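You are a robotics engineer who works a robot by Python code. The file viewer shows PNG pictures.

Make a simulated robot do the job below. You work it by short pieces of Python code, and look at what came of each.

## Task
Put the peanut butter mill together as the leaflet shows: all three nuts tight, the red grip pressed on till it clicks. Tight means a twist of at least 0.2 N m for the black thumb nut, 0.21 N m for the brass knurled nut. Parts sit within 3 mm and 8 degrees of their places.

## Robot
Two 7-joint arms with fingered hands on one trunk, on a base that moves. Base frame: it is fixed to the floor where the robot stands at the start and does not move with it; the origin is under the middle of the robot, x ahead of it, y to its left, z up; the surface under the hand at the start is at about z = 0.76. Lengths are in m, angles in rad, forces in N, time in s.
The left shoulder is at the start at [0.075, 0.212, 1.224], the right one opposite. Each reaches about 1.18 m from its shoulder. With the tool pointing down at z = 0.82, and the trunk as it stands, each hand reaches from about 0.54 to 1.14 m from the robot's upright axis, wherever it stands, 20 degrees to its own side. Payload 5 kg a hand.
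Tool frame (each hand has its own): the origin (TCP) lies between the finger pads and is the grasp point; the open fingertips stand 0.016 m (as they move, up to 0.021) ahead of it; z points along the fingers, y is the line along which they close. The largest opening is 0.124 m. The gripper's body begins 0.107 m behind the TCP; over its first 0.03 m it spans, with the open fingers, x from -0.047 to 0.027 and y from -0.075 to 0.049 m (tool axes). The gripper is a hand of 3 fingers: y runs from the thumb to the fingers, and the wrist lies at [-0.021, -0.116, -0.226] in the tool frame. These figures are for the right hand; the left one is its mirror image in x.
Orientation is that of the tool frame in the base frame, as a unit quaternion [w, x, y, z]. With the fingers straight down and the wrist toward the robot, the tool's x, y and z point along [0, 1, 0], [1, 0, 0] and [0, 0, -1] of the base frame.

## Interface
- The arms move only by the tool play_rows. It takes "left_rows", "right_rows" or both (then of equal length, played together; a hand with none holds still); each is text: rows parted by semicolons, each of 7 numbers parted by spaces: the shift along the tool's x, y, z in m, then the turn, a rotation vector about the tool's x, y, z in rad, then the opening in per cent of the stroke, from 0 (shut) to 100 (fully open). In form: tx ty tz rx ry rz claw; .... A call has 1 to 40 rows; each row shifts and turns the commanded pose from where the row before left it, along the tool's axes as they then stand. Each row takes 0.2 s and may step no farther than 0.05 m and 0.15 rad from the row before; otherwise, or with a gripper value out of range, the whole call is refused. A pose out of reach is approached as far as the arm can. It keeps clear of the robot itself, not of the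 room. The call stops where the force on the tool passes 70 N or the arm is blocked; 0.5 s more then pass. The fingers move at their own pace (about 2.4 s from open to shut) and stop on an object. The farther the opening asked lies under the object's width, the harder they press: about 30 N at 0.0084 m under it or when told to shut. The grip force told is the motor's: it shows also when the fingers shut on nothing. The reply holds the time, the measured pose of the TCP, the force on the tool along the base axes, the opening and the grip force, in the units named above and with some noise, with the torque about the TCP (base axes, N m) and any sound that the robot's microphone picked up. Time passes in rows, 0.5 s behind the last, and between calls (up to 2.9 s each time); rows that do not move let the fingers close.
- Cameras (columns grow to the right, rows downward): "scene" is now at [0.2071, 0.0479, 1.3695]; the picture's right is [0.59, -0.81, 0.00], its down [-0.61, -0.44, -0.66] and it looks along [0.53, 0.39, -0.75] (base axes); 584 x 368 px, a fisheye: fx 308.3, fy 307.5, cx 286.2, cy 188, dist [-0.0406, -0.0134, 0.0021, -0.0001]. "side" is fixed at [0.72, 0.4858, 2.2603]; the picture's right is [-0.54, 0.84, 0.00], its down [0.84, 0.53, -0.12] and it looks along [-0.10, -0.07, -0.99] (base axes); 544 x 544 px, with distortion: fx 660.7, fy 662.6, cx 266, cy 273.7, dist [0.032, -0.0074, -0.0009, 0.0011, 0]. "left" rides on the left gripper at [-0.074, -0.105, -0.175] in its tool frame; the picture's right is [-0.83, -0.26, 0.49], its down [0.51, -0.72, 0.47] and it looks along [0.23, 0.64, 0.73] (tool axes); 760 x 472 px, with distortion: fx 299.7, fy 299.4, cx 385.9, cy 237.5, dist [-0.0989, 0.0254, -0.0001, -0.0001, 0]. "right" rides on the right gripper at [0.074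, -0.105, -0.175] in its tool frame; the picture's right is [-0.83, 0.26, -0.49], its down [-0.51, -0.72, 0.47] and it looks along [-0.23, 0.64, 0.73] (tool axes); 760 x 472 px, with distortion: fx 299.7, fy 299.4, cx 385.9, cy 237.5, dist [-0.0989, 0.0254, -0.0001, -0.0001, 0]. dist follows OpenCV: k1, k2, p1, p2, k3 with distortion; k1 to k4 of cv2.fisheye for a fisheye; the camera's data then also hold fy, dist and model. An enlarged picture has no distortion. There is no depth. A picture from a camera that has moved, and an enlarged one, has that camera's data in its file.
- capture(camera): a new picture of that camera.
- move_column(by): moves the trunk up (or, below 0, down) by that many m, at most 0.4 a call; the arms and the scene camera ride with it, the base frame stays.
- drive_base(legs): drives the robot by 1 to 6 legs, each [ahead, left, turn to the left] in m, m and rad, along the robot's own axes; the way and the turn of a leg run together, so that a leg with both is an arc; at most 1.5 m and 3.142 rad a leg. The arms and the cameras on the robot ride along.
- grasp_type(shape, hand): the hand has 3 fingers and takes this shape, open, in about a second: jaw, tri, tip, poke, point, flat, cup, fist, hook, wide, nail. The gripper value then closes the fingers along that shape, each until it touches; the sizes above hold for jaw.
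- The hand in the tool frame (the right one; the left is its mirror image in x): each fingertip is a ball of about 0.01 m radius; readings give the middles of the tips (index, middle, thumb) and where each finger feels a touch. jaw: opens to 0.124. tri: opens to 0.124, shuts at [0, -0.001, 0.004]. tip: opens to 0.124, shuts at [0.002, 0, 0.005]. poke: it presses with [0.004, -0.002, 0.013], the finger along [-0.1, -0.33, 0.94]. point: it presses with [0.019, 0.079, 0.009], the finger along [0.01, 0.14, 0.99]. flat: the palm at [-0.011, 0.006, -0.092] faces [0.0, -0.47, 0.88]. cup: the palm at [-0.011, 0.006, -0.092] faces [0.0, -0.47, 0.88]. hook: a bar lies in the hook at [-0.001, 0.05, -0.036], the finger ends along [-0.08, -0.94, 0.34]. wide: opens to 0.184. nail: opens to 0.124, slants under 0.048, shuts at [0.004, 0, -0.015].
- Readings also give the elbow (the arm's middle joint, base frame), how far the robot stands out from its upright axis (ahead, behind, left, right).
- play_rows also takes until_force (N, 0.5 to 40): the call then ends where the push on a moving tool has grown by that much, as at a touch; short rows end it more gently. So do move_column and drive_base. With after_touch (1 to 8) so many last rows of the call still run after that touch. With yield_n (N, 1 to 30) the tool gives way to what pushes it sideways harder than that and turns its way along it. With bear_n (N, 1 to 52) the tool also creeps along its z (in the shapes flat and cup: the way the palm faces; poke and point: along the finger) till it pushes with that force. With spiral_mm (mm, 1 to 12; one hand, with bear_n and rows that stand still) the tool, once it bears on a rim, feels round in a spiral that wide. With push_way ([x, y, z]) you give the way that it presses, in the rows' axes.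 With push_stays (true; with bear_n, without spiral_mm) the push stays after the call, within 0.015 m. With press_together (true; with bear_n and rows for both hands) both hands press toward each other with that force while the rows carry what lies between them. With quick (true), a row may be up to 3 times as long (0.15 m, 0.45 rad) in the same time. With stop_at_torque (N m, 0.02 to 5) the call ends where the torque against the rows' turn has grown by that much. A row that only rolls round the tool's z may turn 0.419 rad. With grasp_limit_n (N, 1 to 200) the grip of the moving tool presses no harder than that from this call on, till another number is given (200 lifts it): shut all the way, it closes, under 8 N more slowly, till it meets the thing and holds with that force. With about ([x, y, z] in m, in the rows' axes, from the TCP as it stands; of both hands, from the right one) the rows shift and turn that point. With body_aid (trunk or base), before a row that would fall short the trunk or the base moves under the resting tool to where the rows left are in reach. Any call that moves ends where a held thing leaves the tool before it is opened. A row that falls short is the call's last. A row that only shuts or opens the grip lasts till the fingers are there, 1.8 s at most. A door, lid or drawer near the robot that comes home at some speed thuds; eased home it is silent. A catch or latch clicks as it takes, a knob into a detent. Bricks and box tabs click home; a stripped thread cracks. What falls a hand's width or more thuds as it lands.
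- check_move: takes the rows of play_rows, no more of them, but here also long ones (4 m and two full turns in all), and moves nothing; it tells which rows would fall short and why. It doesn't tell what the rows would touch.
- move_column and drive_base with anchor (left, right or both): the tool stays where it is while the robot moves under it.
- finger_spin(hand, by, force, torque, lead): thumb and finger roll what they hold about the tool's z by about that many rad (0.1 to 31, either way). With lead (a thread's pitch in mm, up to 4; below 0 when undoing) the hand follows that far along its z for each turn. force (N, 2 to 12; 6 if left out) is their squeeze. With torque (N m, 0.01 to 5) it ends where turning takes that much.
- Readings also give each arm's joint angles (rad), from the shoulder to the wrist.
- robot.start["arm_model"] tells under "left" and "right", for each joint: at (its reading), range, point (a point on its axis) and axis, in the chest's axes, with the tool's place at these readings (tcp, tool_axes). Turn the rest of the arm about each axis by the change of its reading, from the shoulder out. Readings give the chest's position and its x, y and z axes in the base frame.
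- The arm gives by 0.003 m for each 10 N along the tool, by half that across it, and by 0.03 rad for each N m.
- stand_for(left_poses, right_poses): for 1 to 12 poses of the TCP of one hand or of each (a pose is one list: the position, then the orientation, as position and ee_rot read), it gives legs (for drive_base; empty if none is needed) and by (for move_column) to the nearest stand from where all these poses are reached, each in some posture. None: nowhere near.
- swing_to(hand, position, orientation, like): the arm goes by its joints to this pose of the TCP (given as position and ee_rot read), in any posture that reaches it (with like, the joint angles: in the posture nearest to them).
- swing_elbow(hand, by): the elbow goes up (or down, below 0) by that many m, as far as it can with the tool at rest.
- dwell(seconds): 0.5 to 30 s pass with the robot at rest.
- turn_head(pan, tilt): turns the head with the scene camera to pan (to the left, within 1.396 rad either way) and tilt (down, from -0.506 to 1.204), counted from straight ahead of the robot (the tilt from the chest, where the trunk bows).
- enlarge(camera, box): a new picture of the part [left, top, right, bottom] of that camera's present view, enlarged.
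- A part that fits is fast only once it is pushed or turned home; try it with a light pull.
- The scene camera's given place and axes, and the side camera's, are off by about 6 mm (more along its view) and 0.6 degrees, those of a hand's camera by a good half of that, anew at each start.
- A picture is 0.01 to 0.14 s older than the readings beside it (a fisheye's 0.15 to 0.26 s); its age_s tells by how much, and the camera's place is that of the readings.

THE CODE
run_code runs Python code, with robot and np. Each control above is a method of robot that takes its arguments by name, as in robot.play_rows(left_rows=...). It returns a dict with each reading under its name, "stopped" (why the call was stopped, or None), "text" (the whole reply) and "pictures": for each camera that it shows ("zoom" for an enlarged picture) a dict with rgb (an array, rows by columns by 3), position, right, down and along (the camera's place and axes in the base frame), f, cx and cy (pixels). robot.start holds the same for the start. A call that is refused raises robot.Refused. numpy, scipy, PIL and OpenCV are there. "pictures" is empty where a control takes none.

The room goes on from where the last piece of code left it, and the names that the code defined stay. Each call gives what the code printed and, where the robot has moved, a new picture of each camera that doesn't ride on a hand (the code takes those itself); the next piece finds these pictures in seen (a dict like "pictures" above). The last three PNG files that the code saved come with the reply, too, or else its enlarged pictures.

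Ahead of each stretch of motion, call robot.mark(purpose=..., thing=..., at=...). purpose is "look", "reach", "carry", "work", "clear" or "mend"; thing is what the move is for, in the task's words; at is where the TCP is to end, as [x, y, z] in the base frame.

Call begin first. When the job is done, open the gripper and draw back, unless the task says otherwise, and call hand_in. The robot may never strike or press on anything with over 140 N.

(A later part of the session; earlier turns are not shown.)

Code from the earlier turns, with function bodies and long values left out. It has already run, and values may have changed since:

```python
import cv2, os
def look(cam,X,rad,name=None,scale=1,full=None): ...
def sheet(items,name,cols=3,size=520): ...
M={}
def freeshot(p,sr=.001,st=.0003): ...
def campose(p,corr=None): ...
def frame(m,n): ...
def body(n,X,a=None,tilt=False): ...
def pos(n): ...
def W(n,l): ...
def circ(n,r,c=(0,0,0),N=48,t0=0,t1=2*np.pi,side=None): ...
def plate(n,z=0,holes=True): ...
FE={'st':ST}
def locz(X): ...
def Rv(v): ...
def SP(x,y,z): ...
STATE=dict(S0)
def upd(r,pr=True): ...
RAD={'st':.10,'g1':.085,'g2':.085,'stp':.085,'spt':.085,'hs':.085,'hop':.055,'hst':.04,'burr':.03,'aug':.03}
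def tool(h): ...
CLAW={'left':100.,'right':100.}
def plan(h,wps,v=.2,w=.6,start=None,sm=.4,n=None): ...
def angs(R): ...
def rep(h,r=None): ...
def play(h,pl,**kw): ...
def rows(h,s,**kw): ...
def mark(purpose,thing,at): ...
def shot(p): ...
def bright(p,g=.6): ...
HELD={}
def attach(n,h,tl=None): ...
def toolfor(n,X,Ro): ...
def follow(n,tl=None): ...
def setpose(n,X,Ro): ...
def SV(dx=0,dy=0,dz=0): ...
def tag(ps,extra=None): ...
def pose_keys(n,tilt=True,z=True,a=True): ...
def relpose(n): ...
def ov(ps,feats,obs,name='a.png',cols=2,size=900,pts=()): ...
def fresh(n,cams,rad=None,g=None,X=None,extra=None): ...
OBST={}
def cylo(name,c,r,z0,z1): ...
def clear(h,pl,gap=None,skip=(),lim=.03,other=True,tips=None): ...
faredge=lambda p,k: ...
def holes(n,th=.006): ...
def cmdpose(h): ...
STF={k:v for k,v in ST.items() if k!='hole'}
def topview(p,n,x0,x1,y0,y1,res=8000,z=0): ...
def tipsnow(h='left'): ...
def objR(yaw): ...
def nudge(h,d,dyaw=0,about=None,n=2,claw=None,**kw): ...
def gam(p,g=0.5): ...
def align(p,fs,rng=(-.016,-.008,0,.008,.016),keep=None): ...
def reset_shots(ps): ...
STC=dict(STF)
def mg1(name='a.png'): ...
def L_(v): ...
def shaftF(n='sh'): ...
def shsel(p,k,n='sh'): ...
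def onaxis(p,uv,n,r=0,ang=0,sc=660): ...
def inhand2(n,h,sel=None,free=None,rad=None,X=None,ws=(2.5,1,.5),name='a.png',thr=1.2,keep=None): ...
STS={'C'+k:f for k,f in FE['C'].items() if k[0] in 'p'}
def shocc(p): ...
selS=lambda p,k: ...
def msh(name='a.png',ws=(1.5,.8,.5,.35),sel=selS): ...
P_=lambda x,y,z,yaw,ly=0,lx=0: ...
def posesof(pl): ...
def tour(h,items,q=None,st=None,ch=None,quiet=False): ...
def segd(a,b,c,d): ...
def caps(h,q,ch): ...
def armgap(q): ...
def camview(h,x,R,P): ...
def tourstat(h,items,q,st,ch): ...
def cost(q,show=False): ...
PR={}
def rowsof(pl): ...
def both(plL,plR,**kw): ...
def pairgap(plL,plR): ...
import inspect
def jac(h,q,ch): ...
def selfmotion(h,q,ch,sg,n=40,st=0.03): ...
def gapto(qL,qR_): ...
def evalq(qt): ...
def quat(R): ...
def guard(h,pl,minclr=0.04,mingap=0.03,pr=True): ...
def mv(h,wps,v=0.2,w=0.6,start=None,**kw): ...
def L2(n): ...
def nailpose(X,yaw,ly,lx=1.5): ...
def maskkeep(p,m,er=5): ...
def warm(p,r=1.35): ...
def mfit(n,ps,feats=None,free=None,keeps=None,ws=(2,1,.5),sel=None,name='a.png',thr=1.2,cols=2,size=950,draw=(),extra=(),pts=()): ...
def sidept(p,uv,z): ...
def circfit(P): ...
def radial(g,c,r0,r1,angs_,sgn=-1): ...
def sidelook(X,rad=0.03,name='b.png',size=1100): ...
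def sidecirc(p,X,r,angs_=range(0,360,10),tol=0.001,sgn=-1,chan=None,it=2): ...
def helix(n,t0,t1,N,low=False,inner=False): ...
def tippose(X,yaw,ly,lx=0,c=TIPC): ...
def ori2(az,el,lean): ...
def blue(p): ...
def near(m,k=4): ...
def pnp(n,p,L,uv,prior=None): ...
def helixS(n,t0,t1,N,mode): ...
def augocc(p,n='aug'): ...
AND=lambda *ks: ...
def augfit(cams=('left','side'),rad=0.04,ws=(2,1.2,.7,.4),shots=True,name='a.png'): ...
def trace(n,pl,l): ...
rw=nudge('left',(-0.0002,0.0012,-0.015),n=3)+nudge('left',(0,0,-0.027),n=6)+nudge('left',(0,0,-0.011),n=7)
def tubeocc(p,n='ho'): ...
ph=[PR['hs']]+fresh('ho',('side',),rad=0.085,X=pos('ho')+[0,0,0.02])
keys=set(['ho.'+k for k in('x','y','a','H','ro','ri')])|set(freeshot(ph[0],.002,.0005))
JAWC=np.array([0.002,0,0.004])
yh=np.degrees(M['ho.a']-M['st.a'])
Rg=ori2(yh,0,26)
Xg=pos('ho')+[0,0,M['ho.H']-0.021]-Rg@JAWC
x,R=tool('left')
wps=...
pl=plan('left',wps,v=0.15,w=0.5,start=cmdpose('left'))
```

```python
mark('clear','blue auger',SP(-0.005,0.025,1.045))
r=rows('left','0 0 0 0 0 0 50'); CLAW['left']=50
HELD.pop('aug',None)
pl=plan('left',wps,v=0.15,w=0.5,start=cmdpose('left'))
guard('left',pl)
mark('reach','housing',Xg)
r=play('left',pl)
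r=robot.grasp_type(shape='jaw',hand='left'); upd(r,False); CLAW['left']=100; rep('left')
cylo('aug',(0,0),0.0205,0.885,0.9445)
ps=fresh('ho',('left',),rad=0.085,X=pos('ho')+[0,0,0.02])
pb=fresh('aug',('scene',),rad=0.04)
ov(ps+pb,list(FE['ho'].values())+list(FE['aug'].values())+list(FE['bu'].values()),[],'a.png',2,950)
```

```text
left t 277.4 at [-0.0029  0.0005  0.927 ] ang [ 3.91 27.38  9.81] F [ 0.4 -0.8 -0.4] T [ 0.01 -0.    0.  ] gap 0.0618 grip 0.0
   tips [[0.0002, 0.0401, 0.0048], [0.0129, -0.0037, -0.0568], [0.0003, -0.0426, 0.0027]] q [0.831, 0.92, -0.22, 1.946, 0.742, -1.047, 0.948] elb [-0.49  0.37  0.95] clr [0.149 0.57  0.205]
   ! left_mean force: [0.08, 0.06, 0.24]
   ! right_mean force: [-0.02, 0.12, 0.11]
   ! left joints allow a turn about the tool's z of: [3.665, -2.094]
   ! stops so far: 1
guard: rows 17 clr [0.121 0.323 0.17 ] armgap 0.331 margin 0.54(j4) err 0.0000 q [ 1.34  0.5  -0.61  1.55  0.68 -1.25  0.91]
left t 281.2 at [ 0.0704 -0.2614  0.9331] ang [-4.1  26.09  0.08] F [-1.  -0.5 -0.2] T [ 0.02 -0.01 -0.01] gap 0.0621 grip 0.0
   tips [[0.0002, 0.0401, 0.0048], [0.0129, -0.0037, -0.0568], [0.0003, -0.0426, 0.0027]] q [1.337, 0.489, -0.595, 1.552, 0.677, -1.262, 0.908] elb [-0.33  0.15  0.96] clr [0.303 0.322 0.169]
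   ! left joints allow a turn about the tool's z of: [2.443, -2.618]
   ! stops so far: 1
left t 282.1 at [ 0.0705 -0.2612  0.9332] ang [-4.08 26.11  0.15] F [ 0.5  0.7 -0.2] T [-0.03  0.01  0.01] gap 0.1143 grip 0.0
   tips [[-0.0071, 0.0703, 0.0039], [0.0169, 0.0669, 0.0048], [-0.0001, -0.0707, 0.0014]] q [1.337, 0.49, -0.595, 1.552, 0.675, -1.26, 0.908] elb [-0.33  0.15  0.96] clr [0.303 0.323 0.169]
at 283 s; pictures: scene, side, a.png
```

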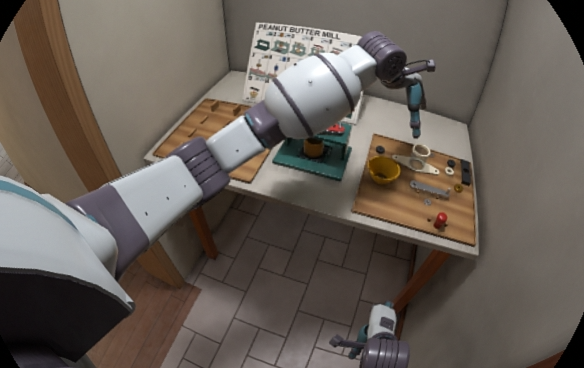

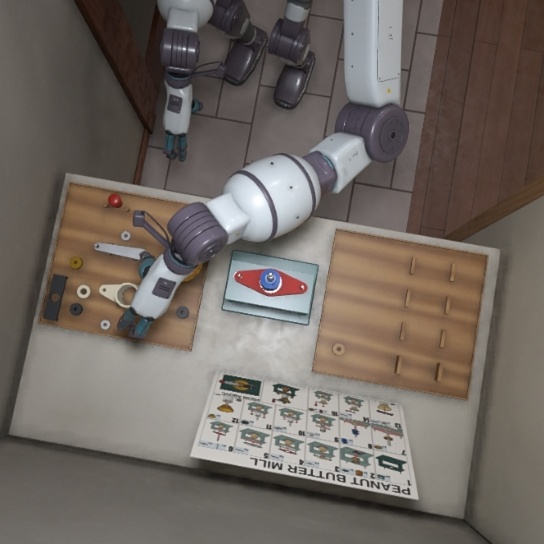

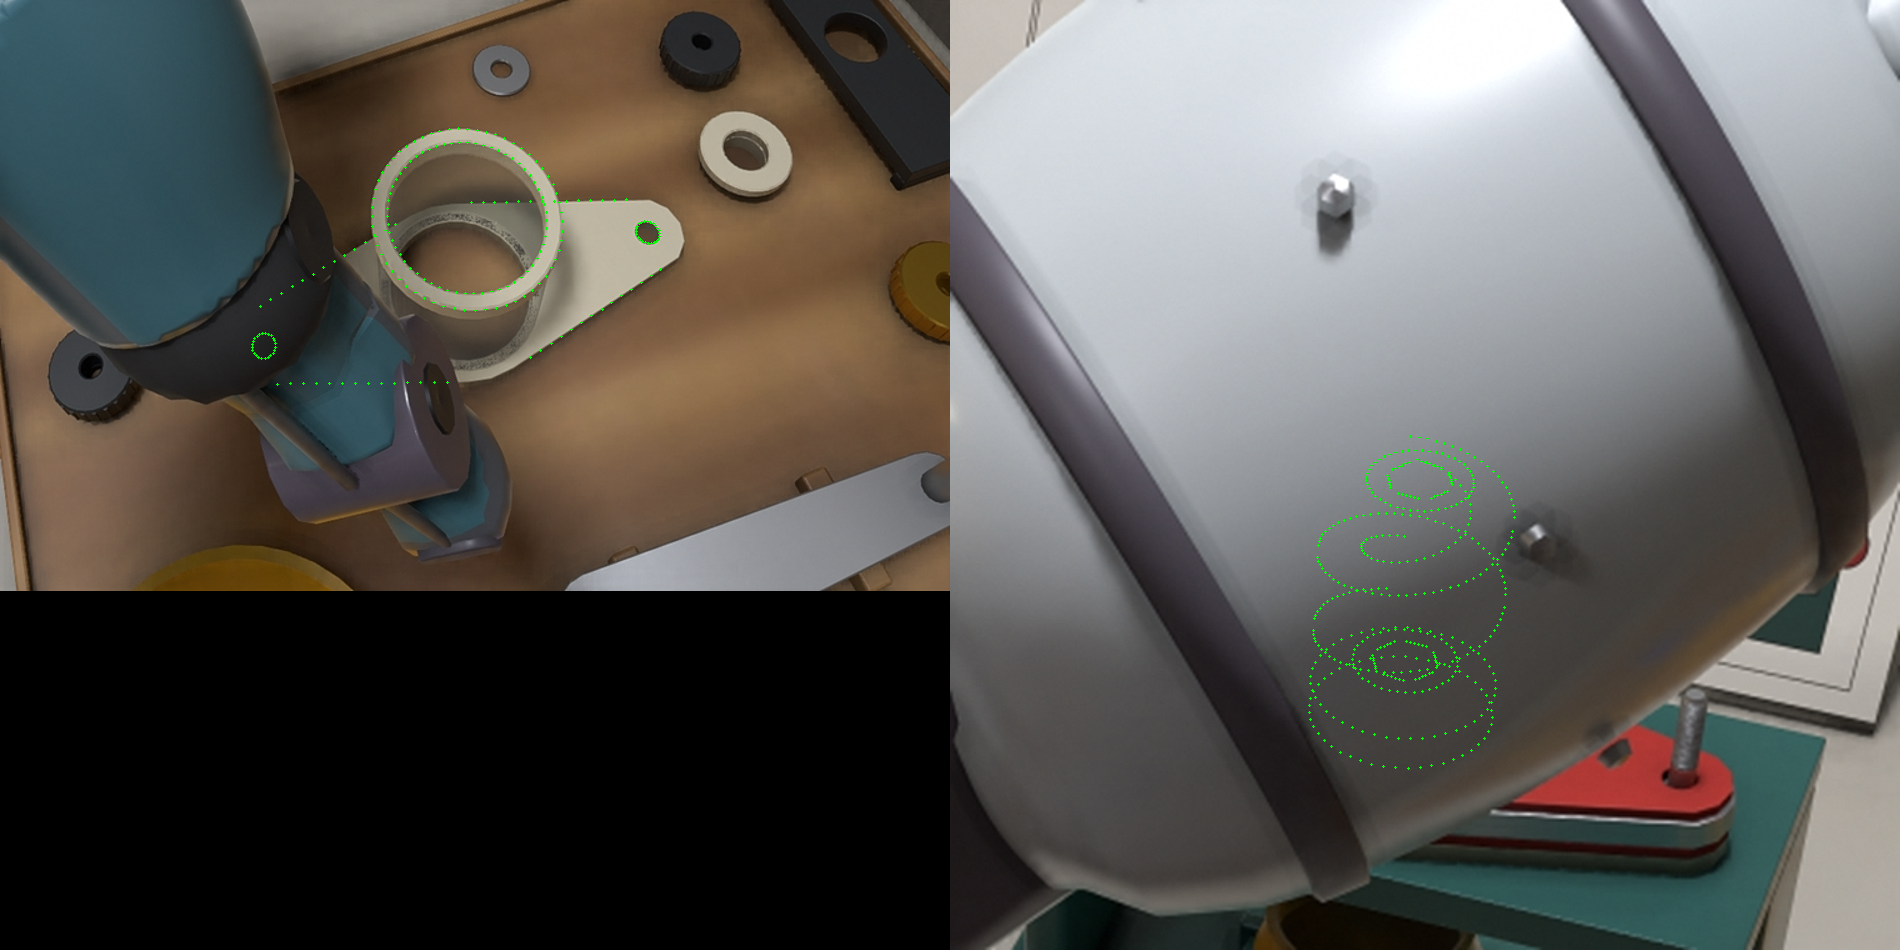

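```python
PL1={}
for nm,X,rad in [('bridge',SP(0.108,-0.469,0.775),0.06),('bush',pos('bush'),0.025),('nutB',pos('nutB'),0.025),('nutA',pos('nutA'),0.025),('washA',pos('washA'),0.02),('bnut',pos('bnut'),0.025),('crank',SP(-0.02,-0.35,0.785),0.07)]:
    p_=look('left',X,rad)
    if p_ is not None: PL1[nm]=tag([p_])[0]
sheet([bright(PL1[k],0.7) for k in PL1],'b.png',3,660)
def cream(p):
    im=cv2.GaussianBlur(np.array(p['rgb']).astype(np.float32),(0,0),1.0); return (im[...,2]>0.72*im[...,0])&(im[...,2]<0.97*im[...,0])&(im[...,1]>120)
ob=mfit('ho',ps,keeps=[AND(tubeocc(ps[0]),maskkeep(ps[0],near(cream(ps[0]),3),0))],free=lambda k:k in('ho.x','ho.y','ho.a'),ws=(1.5,1,.5),sel=lambda p,k:k in('ro','ri','hR','e1','e3'),name=None)
yh=np.degrees(M['ho.a']-M['st.a'])
Rg=ori2(yh,0,26); Xg=pos('ho')+[0,0,M['ho.H']-0.021]-Rg@JAWC
pl=plan('left',[(Xg+[0,0,0.045],Rg,{'claw':60}),(Xg,Rg,{'v':0.04})],v=0.07,w=0.3,start=cmdpose('left'))
guard('left',pl)
r=play('left',pl)
ps=fresh('ho',('left',),rad=0.085,X=pos('ho')+[0,0,0.02])
ob=mfit('ho',ps,keeps=[AND(tubeocc(ps[0]),maskkeep(ps[0],near(cream(ps[0]),3),0))],free=lambda k:k in('ho.x','ho.y','ho.a'),ws=(1.5,1,.5),sel=lambda p,k:k in('ro','ri','hR','e1','e3'),size=1300)
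x,R=tool('left'); print('tube axis in tool',R.T@(pos('ho')+[0,0,M['ho.H']-0.021]-x))
```

```text
res 0.33 n 163
ho at [ 0.0763 -0.3008  0.7712] yaw -4.13 top leans (x,y) deg [0. 0.]
guard: rows 14 clr [0.305 0.283 0.097] armgap 0.268 margin 0.76(j6) err 0.0000 q [ 1.26  0.41 -0.65  1.4   0.58 -1.07  0.89]
left t 294.5 at [ 0.0758 -0.2996  0.8094] ang [-4.06 26.14  0.1 ] F [ 0.1  0.3 -0.2] T [0.   0.03 0.  ] gap 0.0752 grip 0.1
   tips [[-0.0081, 0.0477, 0.0055], [0.0143, 0.0471, 0.0058], [0.0001, -0.0478, 0.0034]] q [1.248, 0.408, -0.649, 1.405, 0.578, -1.068, 0.894] elb [-0.36  0.12  0.92] clr [0.337 0.284 0.096]
   ! left joints allow a turn about the tool's z of: [1.92, -2.094]
   ! stops so far: 1
res 0.42 n 106
ho at [ 0.0761 -0.3008  0.7712] yaw -3.99 top leans (x,y) deg [0. 0.]
tube axis in tool [-0.0004  0.0004  0.0019]
at 294 s; pictures: scene, side, b.png, a.png
```

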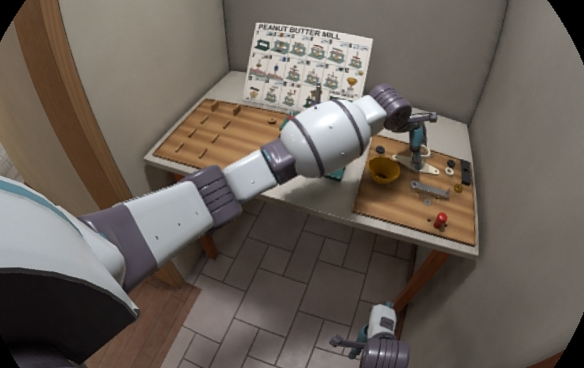

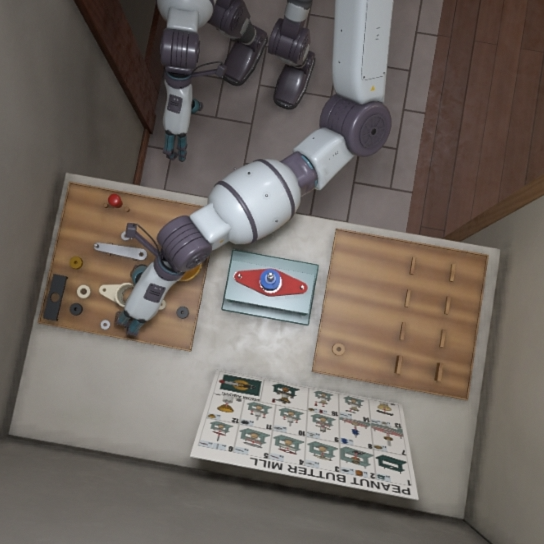

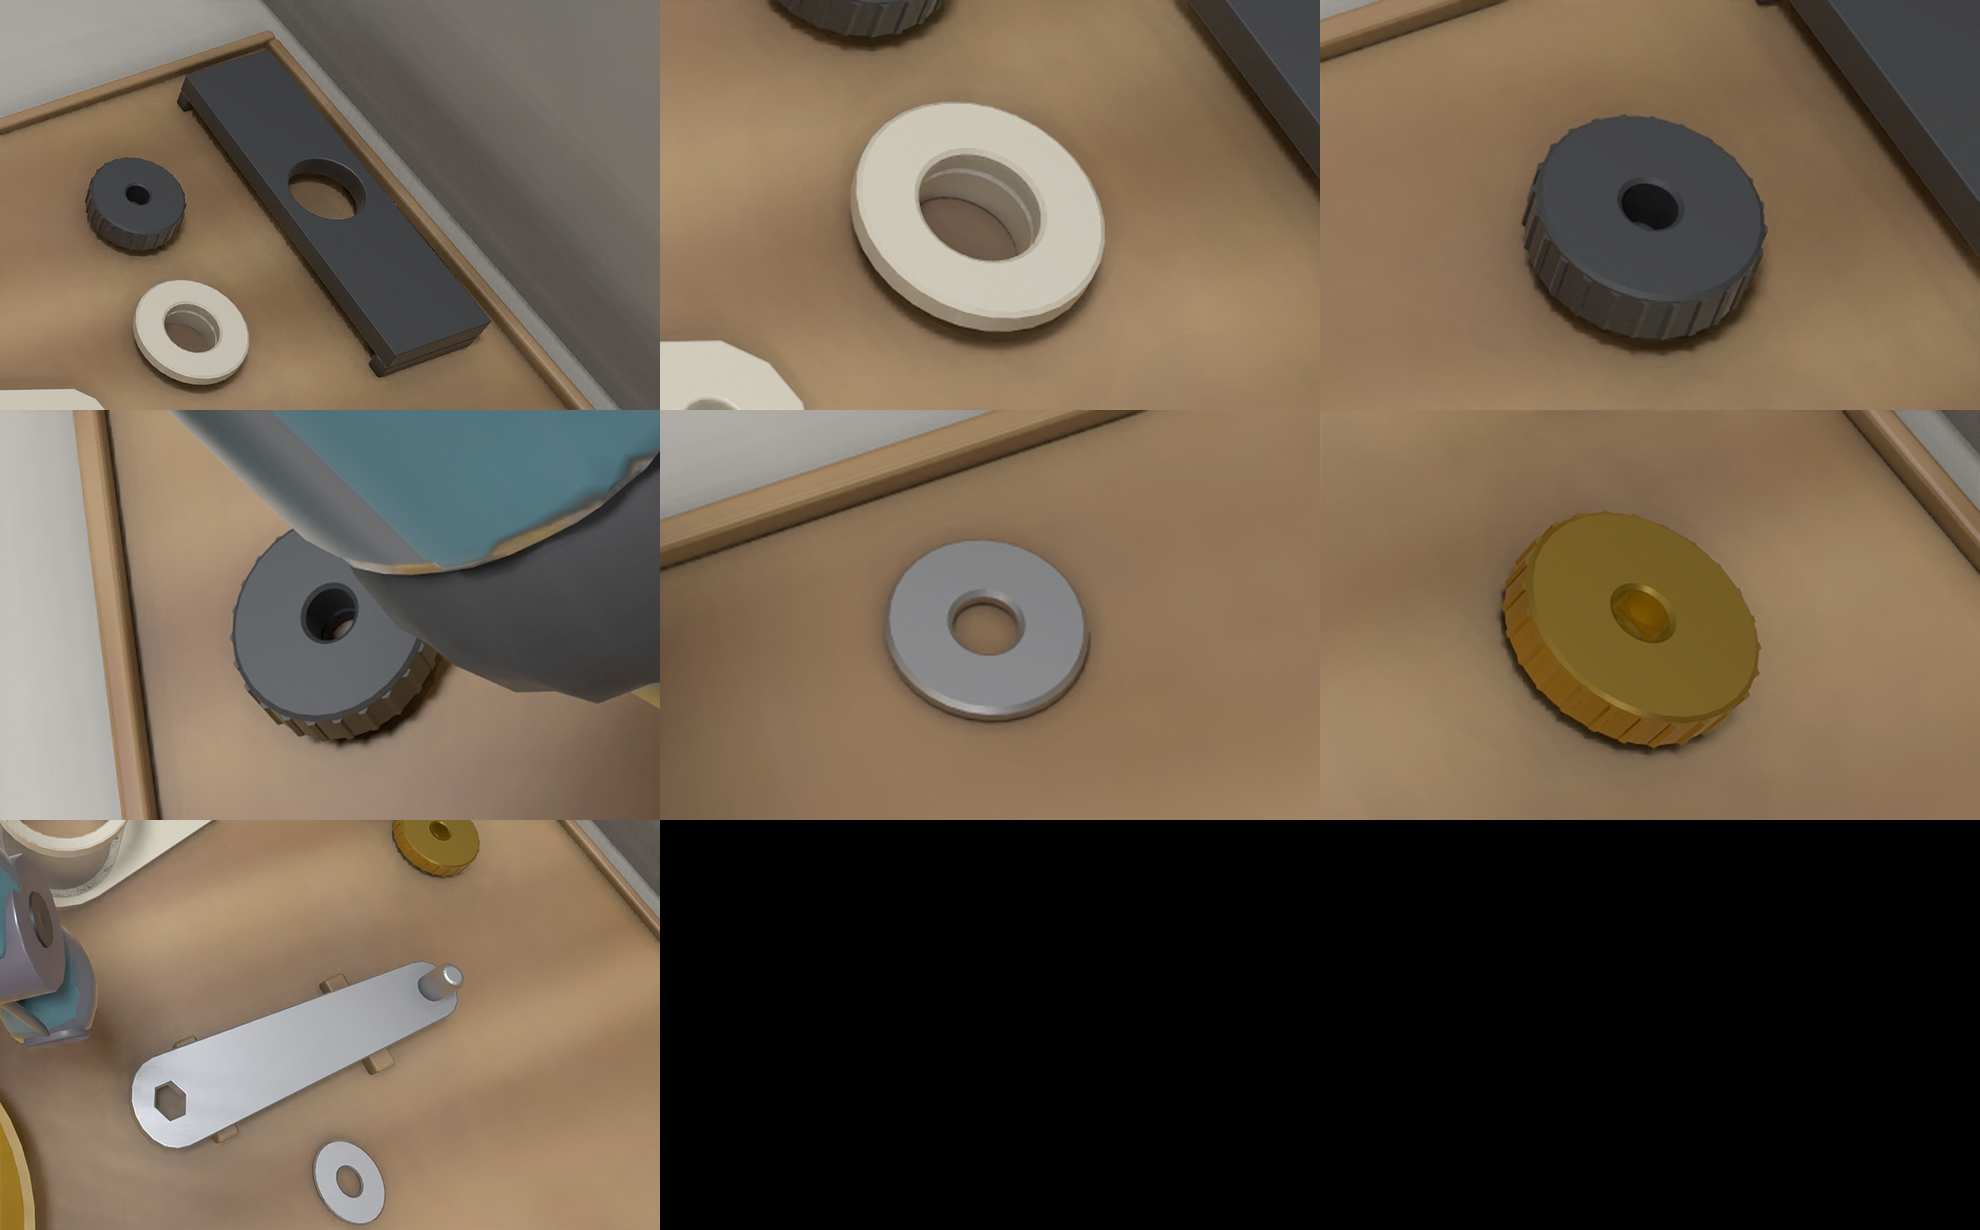

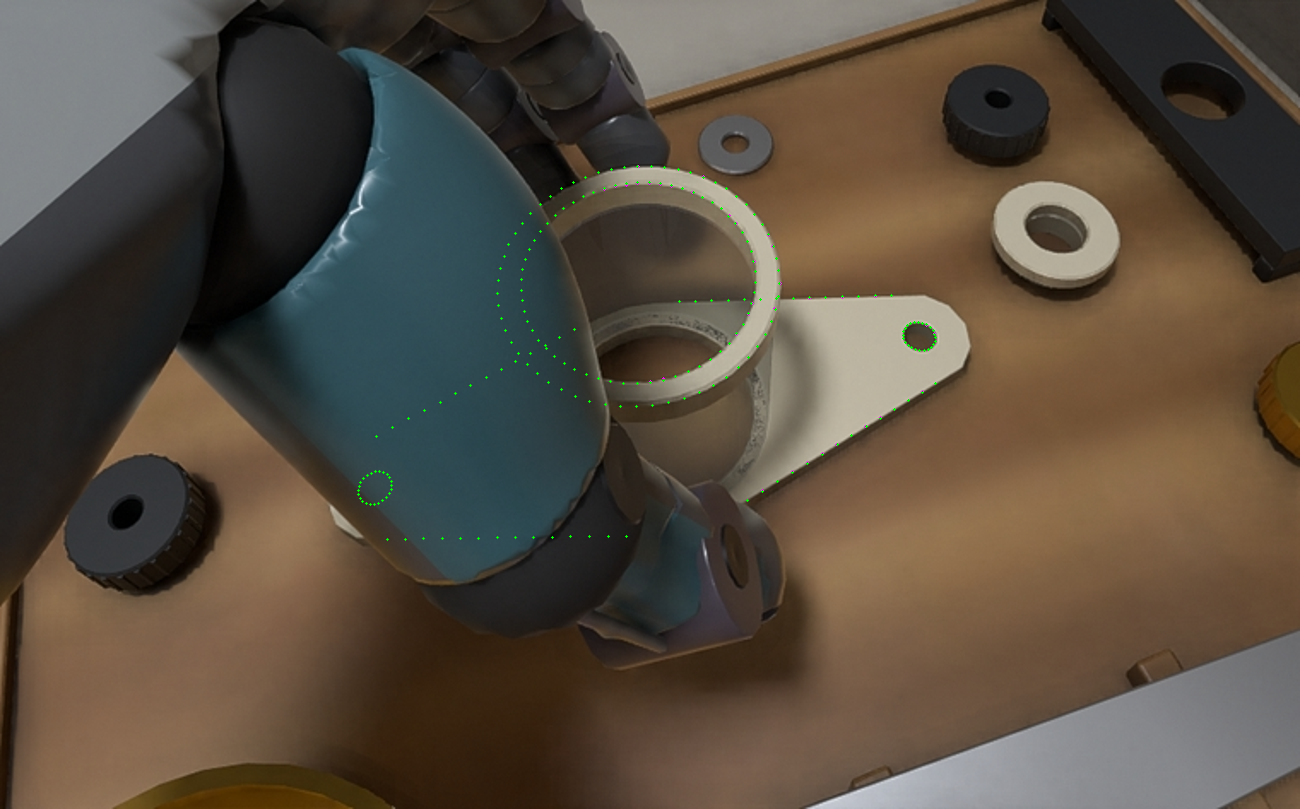

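```python
r=rows('left',';'.join(['0 0 0 0 0 0 25']*4),grasp_limit_n=15); CLAW['left']=25
def hofit(cams=('left','side'),ws=(1.5,1,.5),name='a.png',rad=0.085,shots=True,X=None):
    ps=fresh('ho',cams,rad=rad,X=W('ho',[0,0,0.02]) if X is None else X)
    fk_=pose_keys('ho',True,True,True); keys=set()
    if shots:
        for p_ in ps:
            if p_['cam']!='left': keys|=set(freeshot(p_,.001,.0003))
    ob=mfit('ho',ps,keeps=[AND(tubeocc(p_),maskkeep(p_,near(cream(p_),3),0)) for p_ in ps],free=lambda k:fk_(k) or k in keys,ws=ws,name=name,sel=lambda p,k:(k in('ro','ri','hR','e1','e3') if p['cam']=='left' else faredge(p,k)))
    return ps
ps=hofit(('left',))
```

```text
left t 296.2 at [ 0.0758 -0.2996  0.8095] ang [-4.03 26.13  0.13] F [1.4 0.4 0.1] T [-0.02  0.01  0.04] gap 0.0424 grip 15.1
   tips [[-0.0092, 0.0312, 0.0046], [0.0158, 0.0296, 0.0047], [0.0003, -0.0343, 0.0037]] q [1.248, 0.408, -0.651, 1.405, 0.578, -1.068, 0.894] elb [-0.35  0.12  0.92] clr [0.337 0.284 0.096]
   ! left_mean force: [0.08, 0.09, 0.07]
   ! left_touch: [[-0.0076, 0.0235, 0.0053], [0.0131, 0.0233, 0.0061], [0.0007, -0.027, 0.0028]]
   ! right_mean force: [-0.09, 0.04, -0.14]
   ! left joints allow a turn about the tool's z of: [1.92, -2.094]
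   ! stops so far: 1
res 0.16 n 102
ho at [ 0.0756 -0.3009  0.7702] yaw -5.84 top leans (x,y) deg [0.03 0.06]
at 296 s; pictures: scene, side, a.png
```

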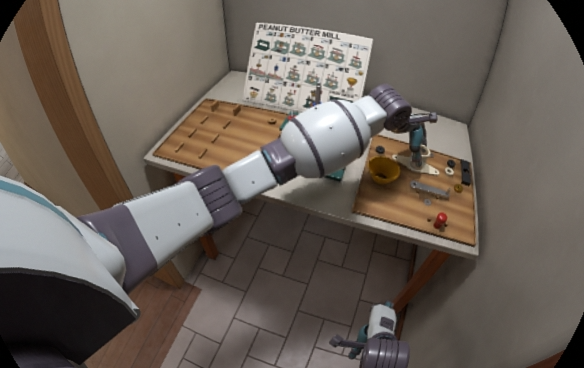

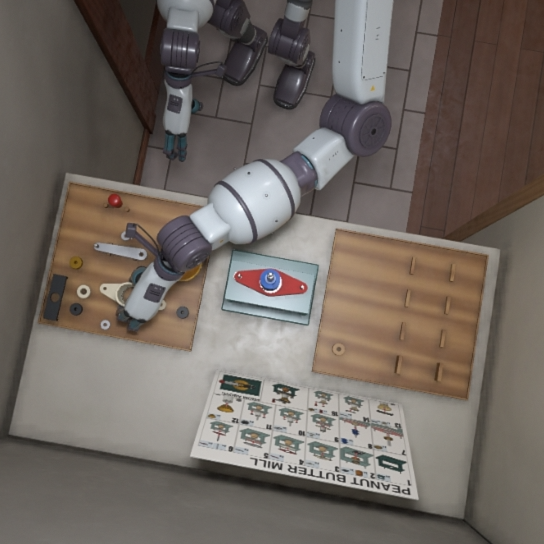

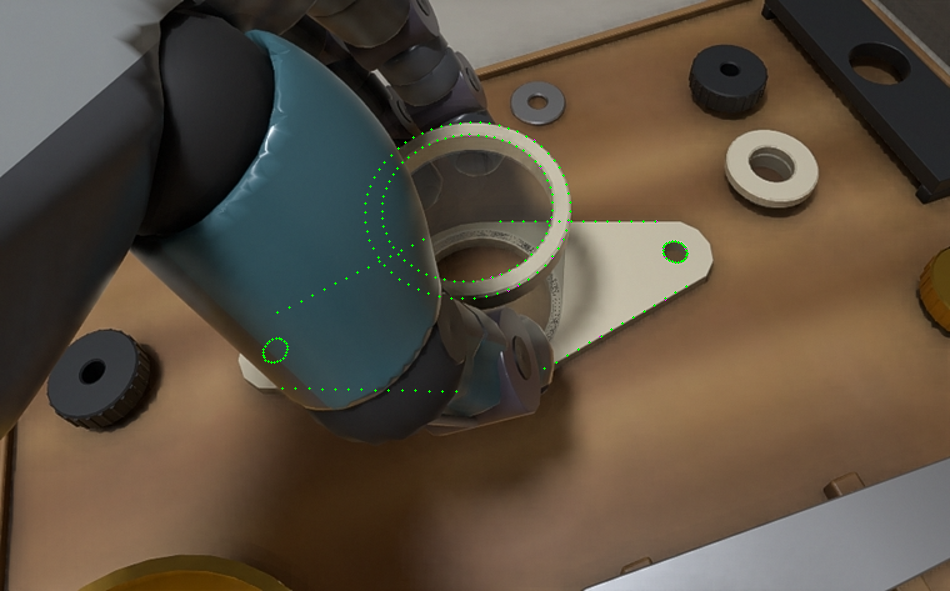

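```python
attach('ho','left'); OBST.pop('hst',None)
Xa,Ra=toolfor('ho',SP(0,-0.0002,0.9445+0.0054+0.008),objR(0)); print(locz(Xa),angs(Ra))
x,R=tool('left'); dz=locz(Xa)[2]-0.958
wps=[(x+[0,0,0.07],R),(SP(0.04,-0.17,1.03+dz),Ra),(SP(0.012,-0.06,1.05+dz),Ra),(Xa+[0,0,0.088],Ra),(Xa+[0,0,0.03],Ra,{'v':0.07}),(Xa,Ra,{'v':0.04})]
pl=plan('left',wps,v=0.14,w=0.4,start=cmdpose('left'))
guard('left',pl); clear('left',pl)
trace('ho',pl,[0,0,-0.0054])
```

```text
[0.0001 0.0011 0.9972] [ 1.8085 26.061   0.1548]
guard: rows 28 clr [0.133 0.284 0.101] armgap 0.270 margin 0.49(j6) err 0.0000 q [ 1.04  0.9  -0.23  1.88  0.94 -1.33  0.87]
clear: shaft 6.8 mm (row 28), table 29.8 mm (row 1)
[ 0.075 -0.302  0.774] r 0.311 | [ 0.075 -0.301  0.794] r 0.311 | [ 0.075 -0.3    0.82 ] r 0.310 | [ 0.073 -0.293  0.845] r 0.302 | [ 0.07  -0.279  0.867] r 0.287 | [ 0.065 -0.264  0.889] r 0.272 | [ 0.061 -0.249  0.911] r 0.256 | [ 0.057 -0.234  0.933] r 0.241 | [ 0.053 -0.219  0.955] r 0.225 | [ 0.049 -0.204  0.977] r 0.209 | [ 0.045 -0.189  0.999] r 0.194 | [ 0.04  -0.172  1.018] r 0.176 | [ 0.034 -0.15   1.028] r 0.154 | [ 0.028 -0.124  1.033] r 0.127 | [ 0.021 -0.099  1.038] r 0.101 | [ 0.015 -0.073  1.042] r 0.075 | [ 0.009 -0.047  1.043] r 0.048 | [ 0.004 -0.022  1.042] r 0.022 | [ 0.001 -0.005  1.036] r 0.005 | [-0.    -0.     1.025] r 0.000 | [-0.    -0.     1.011] r 0.000 | [-0.    -0.     0.998] r 0.000 | [-0.    -0.     0.985] r 0.000 | [-0.    -0.     0.976] r 0.000 | [-0.    -0.     0.968] r 0.000 | [-0.   -0.    0.96] r 0.000 | [-0.    -0.     0.955] r 0.000 | [-0.    -0.     0.952] r 0.000 |
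at 296 s; pictures: scene, side
```

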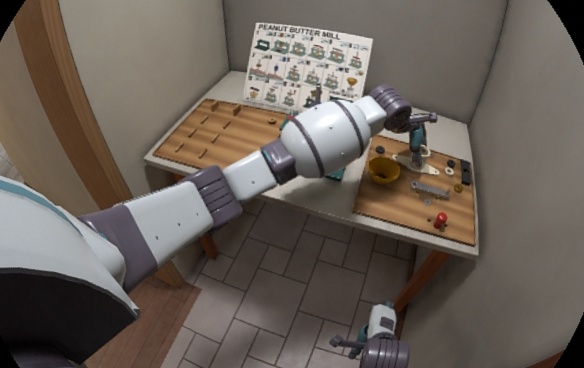

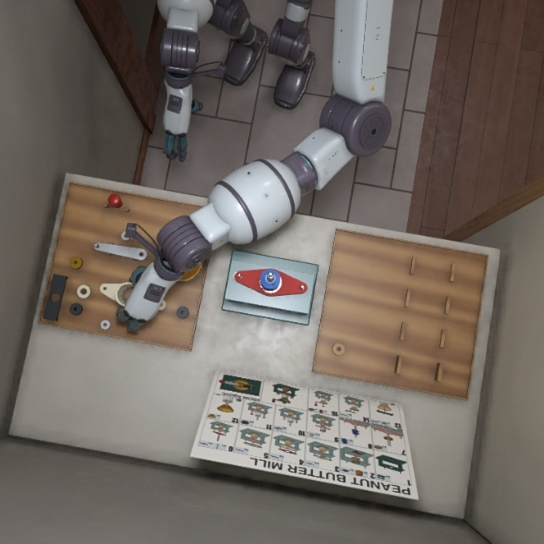

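```python
mark('carry','housing',SP(0,0.001,0.93))
r=play('left',pl)
follow('ho'); relpose('ho')
ps=hofit(('left','side','scene'))
```

```text
left t 302.2 at [-0.      0.0006  0.9967] ang [ 1.45 25.72  0.09] F [ 0.1  0.6 -0.7] T [ 0.01  0.05 -0.01] gap 0.0424 grip 15.7
   tips [[-0.0083, 0.03, 0.0052], [0.0152, 0.03, 0.0057], [0.0009, -0.0341, 0.0041]] q [1.058, 0.911, -0.25, 1.874, 0.948, -1.33, 0.874] elb [-0.43  0.35  0.99] clr [0.139 0.572 0.24 ]
   ! left_touch: [[-0.0068, 0.0234, 0.0052], [0.0115, 0.0225, 0.0059], [0.0012, -0.0269, 0.0033]]
   ! left joints allow a turn about the tool's z of: [3.491, -2.269]
   ! stops so far: 1
ho at [-0.0002 -0.0005  0.9574] yaw -0.36 top leans (x,y) deg [ 0.07 -0.34]
res 0.81 n 352
ho at [-0.0008 -0.0017  0.9574] yaw 0.23 top leans (x,y) deg [0.09 1.24]
at 302 s; pictures: scene, side, a.png
```

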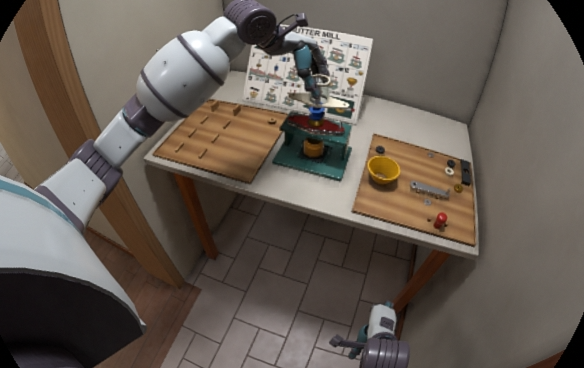

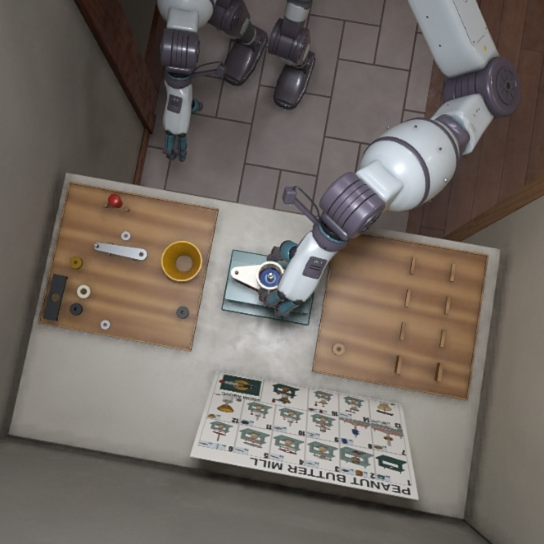

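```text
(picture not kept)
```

```python
print(type(STF),type(STC),type(STS), STF.keys() if isinstance(STF,dict) else len(STF), STC.keys() if isinstance(STC,dict) else len(STC), STS.keys() if isinstance(STS,dict) else len(STS))
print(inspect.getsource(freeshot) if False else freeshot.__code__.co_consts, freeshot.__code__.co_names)
def hofit(cams=('left','side','scene'),ws=(1.5,1,.5),name='a.png',rad=0.085,X=None):
    ps=fresh('ho',cams,rad=rad,X=W('ho',[0,0,0.01]) if X is None else X)
    fk_=pose_keys('ho',True,True,True); keys=set()
    for p_ in ps:
        p_['shot']='%s@t%.1f'%(p_['cam'],STATE['t'])
        keys|=set(freeshot(p_,*{'left':(.003,.001),'scene':(.001,.0003),'side':(.0001,.0001)}[p_['cam']]))
    reset_shots(ps)
    ob=mfit('ho',ps,keeps=[AND(tubeocc(p_),maskkeep(p_,near(cream(p_),3),0)) for p_ in ps],free=lambda k:fk_(k) or k in keys,ws=ws,name=name,sel=lambda p,k:(k in('ro','ri','hR','e1','e3') if p['cam']=='left' else k in('ro','ri','hR','e1','e3') if p['cam']=='side' else faredge(p,k)))
    print({p_['cam']:[round(M['%s_%d'%(shot(p_),i)]*1000,1) for i in range(6)] for p_ in ps}); holes('ho',0.0054); print('bore bottom',locz(W('ho',[0,0,-0.0054])))
    return ps
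ps=hofit(name=None)
p=ps[1]
print(sidecirc(p,SP(0,-0.0004,1.0215),0.002,range(0,360,12),0.0018))
print(sidecirc(p,SP(0,-0.0004,0.9445),0.0111,[t for t in range(0,360,10) if not 130<t<230],0.0015))
```

```text
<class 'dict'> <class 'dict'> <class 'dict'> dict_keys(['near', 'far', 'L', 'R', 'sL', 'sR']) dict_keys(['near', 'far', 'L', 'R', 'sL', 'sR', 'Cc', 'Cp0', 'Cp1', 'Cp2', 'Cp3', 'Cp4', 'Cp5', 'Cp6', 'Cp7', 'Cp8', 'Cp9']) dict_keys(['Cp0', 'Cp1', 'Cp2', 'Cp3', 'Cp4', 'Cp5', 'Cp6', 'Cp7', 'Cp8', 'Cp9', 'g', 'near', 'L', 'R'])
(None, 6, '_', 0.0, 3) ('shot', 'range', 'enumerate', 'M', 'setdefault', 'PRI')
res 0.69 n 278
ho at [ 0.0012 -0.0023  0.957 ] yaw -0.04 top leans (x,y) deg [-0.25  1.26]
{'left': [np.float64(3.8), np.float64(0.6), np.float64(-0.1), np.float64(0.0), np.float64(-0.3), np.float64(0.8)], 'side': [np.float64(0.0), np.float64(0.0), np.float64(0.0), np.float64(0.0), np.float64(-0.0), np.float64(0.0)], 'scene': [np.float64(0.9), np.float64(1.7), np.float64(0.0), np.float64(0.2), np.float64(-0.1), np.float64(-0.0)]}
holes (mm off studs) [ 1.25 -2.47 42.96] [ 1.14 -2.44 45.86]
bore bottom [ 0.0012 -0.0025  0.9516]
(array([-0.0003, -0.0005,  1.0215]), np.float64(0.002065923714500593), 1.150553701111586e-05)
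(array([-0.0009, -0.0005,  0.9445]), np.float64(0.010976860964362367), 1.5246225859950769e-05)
at 302 s; pictures: 2432_zoom.png, 2433_zoom.png, 2434_zoom.png
```

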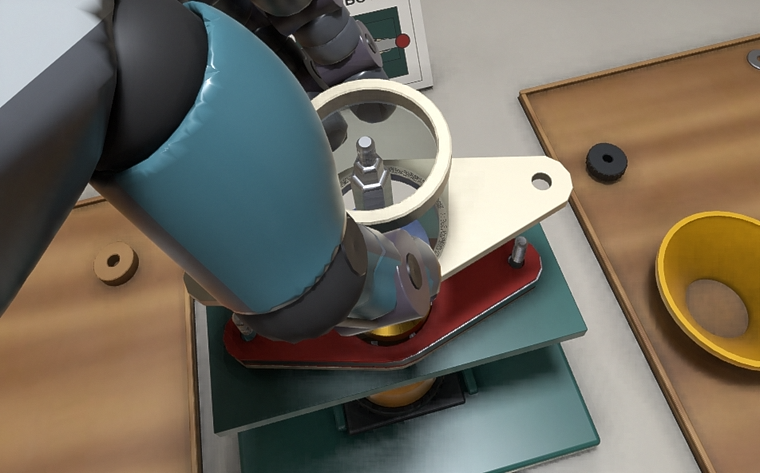

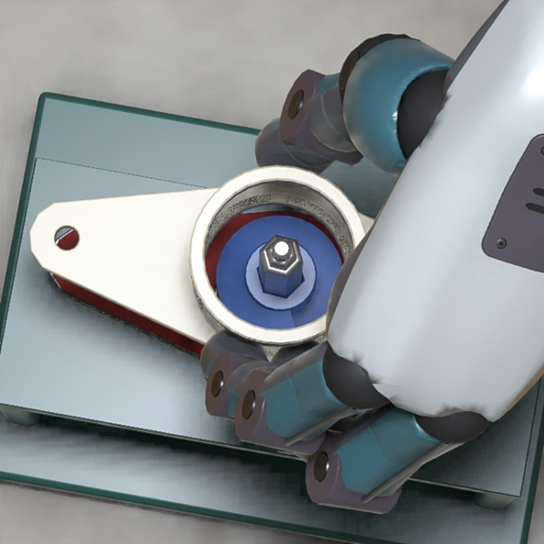

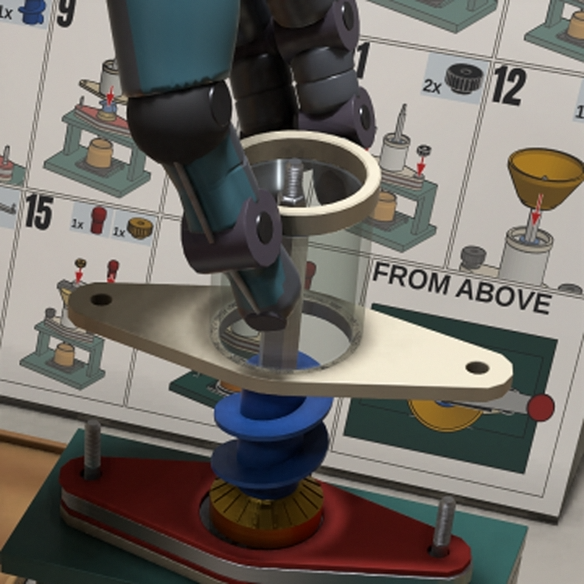

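```python
def adjust(n,h,X,Ro,N=2,claw=None):
    """rows that bring the measured pose of n to (X,Ro), relative to the present tool pose"""
    x,R=tool(h); Rn,o=frame(M,n); dR=Ro@Rn.T; d=X+dR@(x-o)-x
    w=R.T@cv2.Rodrigues(dR)[0].ravel()/N; out=[]; Rc=R.copy()
    for i in range(N):
        t=Rc.T@d/N; out.append('%.5f %.5f %.5f %.5f %.5f %.5f %g'%(*t,*w,CLAW[h] if claw is None else claw)); Rc=Rc@Rv(w)
    return out,dR@R
def line(h,d,N,R=None,claw=None):
    R=tool(h)[1] if R is None else R; t=R.T@SV(*d)/N
    return ['%.5f %.5f %.5f 0 0 0 %g'%(*t,CLAW[h] if claw is None else claw)]*N
rw,R2=adjust('ho','left',SP(-0.0003,-0.0003,L2('ho')[2]-0.003),objR(0),2)
rw+=line('left',(0,0,-0.037),8,R2)
r=rows('left',';'.join(rw),until_force=2.5)
setpose('ho',SP(-0.0003,-0.0003,0.917),objR(0))
ps=hofit(ws=(2,1,.5))
```

```text
left t 304.6 at [-0.0019  0.0013  0.9569] ang [ 1.77 24.69 -0.42] F [ 0.4  0.9 -2.1] T [-0.02  0.04  0.01] gap 0.0424 grip 15.0
   tips [[-0.0083, 0.03, 0.0052], [0.0152, 0.03, 0.0057], [0.0009, -0.0341, 0.0041]] q [1.004, 0.904, -0.262, 1.869, 0.909, -1.288, 0.869] elb [-0.44  0.35  0.98] clr [0.145 0.568 0.22 ]
   ! left_touch: [[-0.0074, 0.0241, 0.0051], [0.0124, 0.0229, 0.0065], [0.0009, -0.0284, 0.0029]]
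   ! left joints allow a turn about the tool's z of: [3.491, -2.269]
   ! stops so far: 1
res 0.70 n 272
ho at [-0.0009 -0.0005  0.9177] yaw 0.41 top leans (x,y) deg [0.32 0.12]
{'left': [np.float64(3.1), np.float64(-1.2), np.float64(1.5), np.float64(0.1), np.float64(-0.8), np.float64(0.7)], 'side': [np.float64(0.0), np.float64(0.0), np.float64(-0.0), np.float64(0.0), np.float64(-0.0), np.float64(0.0)], 'scene': [np.float64(0.0), np.float64(0.6), np.float64(-0.2), np.float64(0.0), np.float64(0.0), np.float64(-0.1)]}
holes (mm off studs) [-1.43 -0.5   5.04] [-0.49 -0.49  5.31]
bore bottom [-0.001  -0.0005  0.9123]
at 305 s; pictures: scene, side, a.png
```

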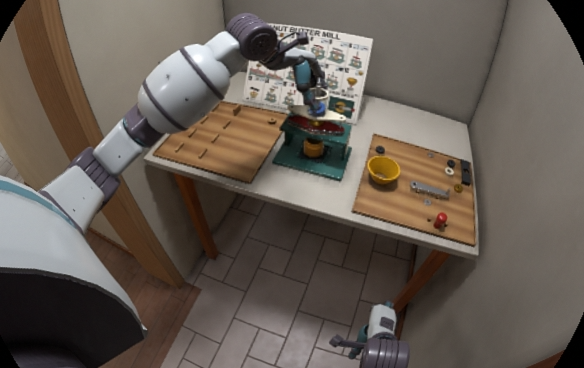

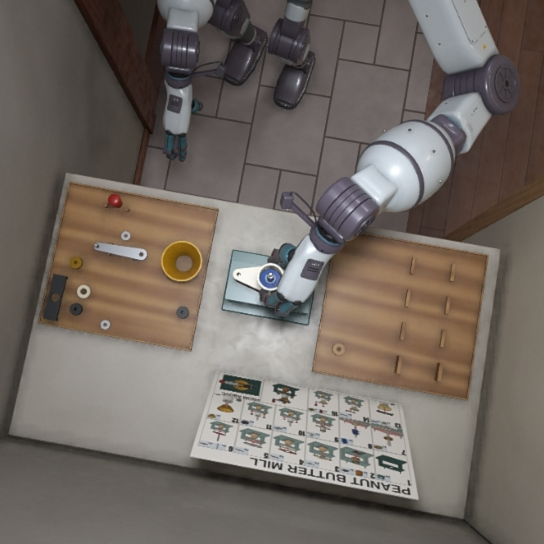

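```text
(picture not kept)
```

```python
rw,R2=adjust('ho','left',SP(0,-0.0001,L2('ho')[2]-0.0015),objR(0),2)
rw+=line('left',(0,0,-0.010),6,R2)+line('left',(0,0,-0.014),4,R2)+line('left',(0,0,-0.008),5,R2)
z0=locz(tool('left')[0])[2]
r=rows('left',';'.join(rw),until_force=3)
dz=locz(tool('left')[0])[2]-z0; print('went',dz)
setpose('ho',SP(0,-0.0001,0.9177+dz),objR(0))
ps=hofit(ws=(2,1,.5))
```

```text
left t 308.2 at [-0.0008  0.0026  0.9301] ang [ 1.25 24.41  0.19] F [ 0.4 -0.7 -0.5] T [-0.01 -0.03  0.04] gap 0.0409 grip 14.7
   tips [[-0.0075, 0.0292, 0.0055], [0.0157, 0.0282, 0.0045], [-0.0001, -0.0325, 0.0028]] q [0.96, 0.899, -0.26, 1.859, 0.888, -1.237, 0.85] elb [-0.46  0.35  0.97] clr [0.147 0.571 0.207]
   ! left_touch: [[-0.0072, 0.0246, 0.0041], [0.0131, 0.0233, 0.0051], [0.001, -0.0272, 0.0031]]
   ! left joints allow a turn about the tool's z of: [3.491, -2.269]
   ! stops so far: 1
   ! stopped in row 16 (left hand): the force on the tool changed by as much as was asked; the commanded pose now lies on the row's line, as far along as the tool got
went -0.026910590882030183
res 0.86 n 319
ho at [-0.0002  0.0009  0.8912] yaw -0.23 top leans (x,y) deg [-0.37  0.45]
{'left': [np.float64(0.9), np.float64(-1.0), np.float64(-0.2), np.float64(0.4), np.float64(-0.8), np.float64(0.3)], 'side': [np.float64(0.0), np.float64(0.0), np.float64(0.0), np.float64(0.0), np.float64(-0.0), np.float64(-0.0)], 'scene': [np.float64(-0.3), np.float64(-0.4), np.float64(0.2), np.float64(-0.0), np.float64(0.1), np.float64(0.1)]}
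holes (mm off studs) [  0.13   0.89 -21.92] [ -0.39   0.9  -20.88]
bore bottom [-0.0001  0.0009  0.8858]
at 309 s; pictures: scene, side, a.png
```

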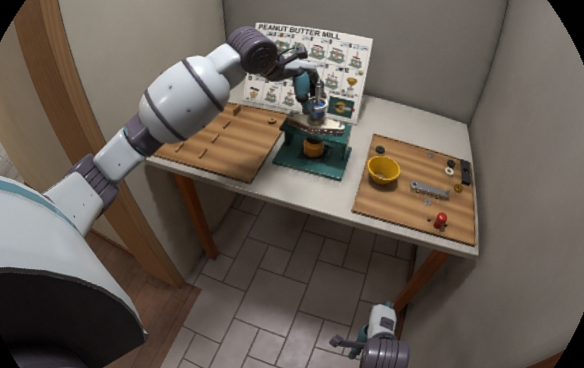

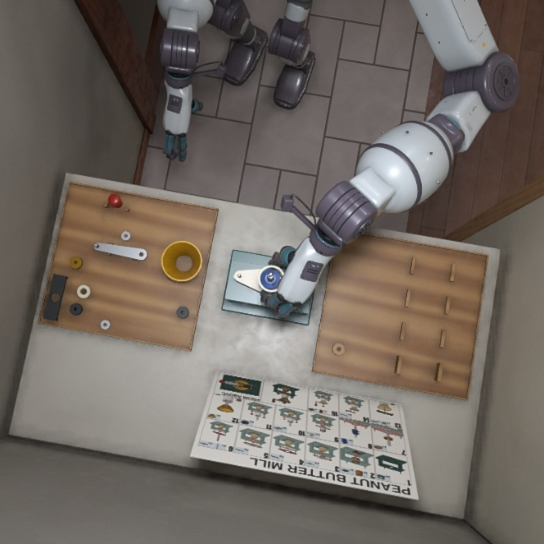

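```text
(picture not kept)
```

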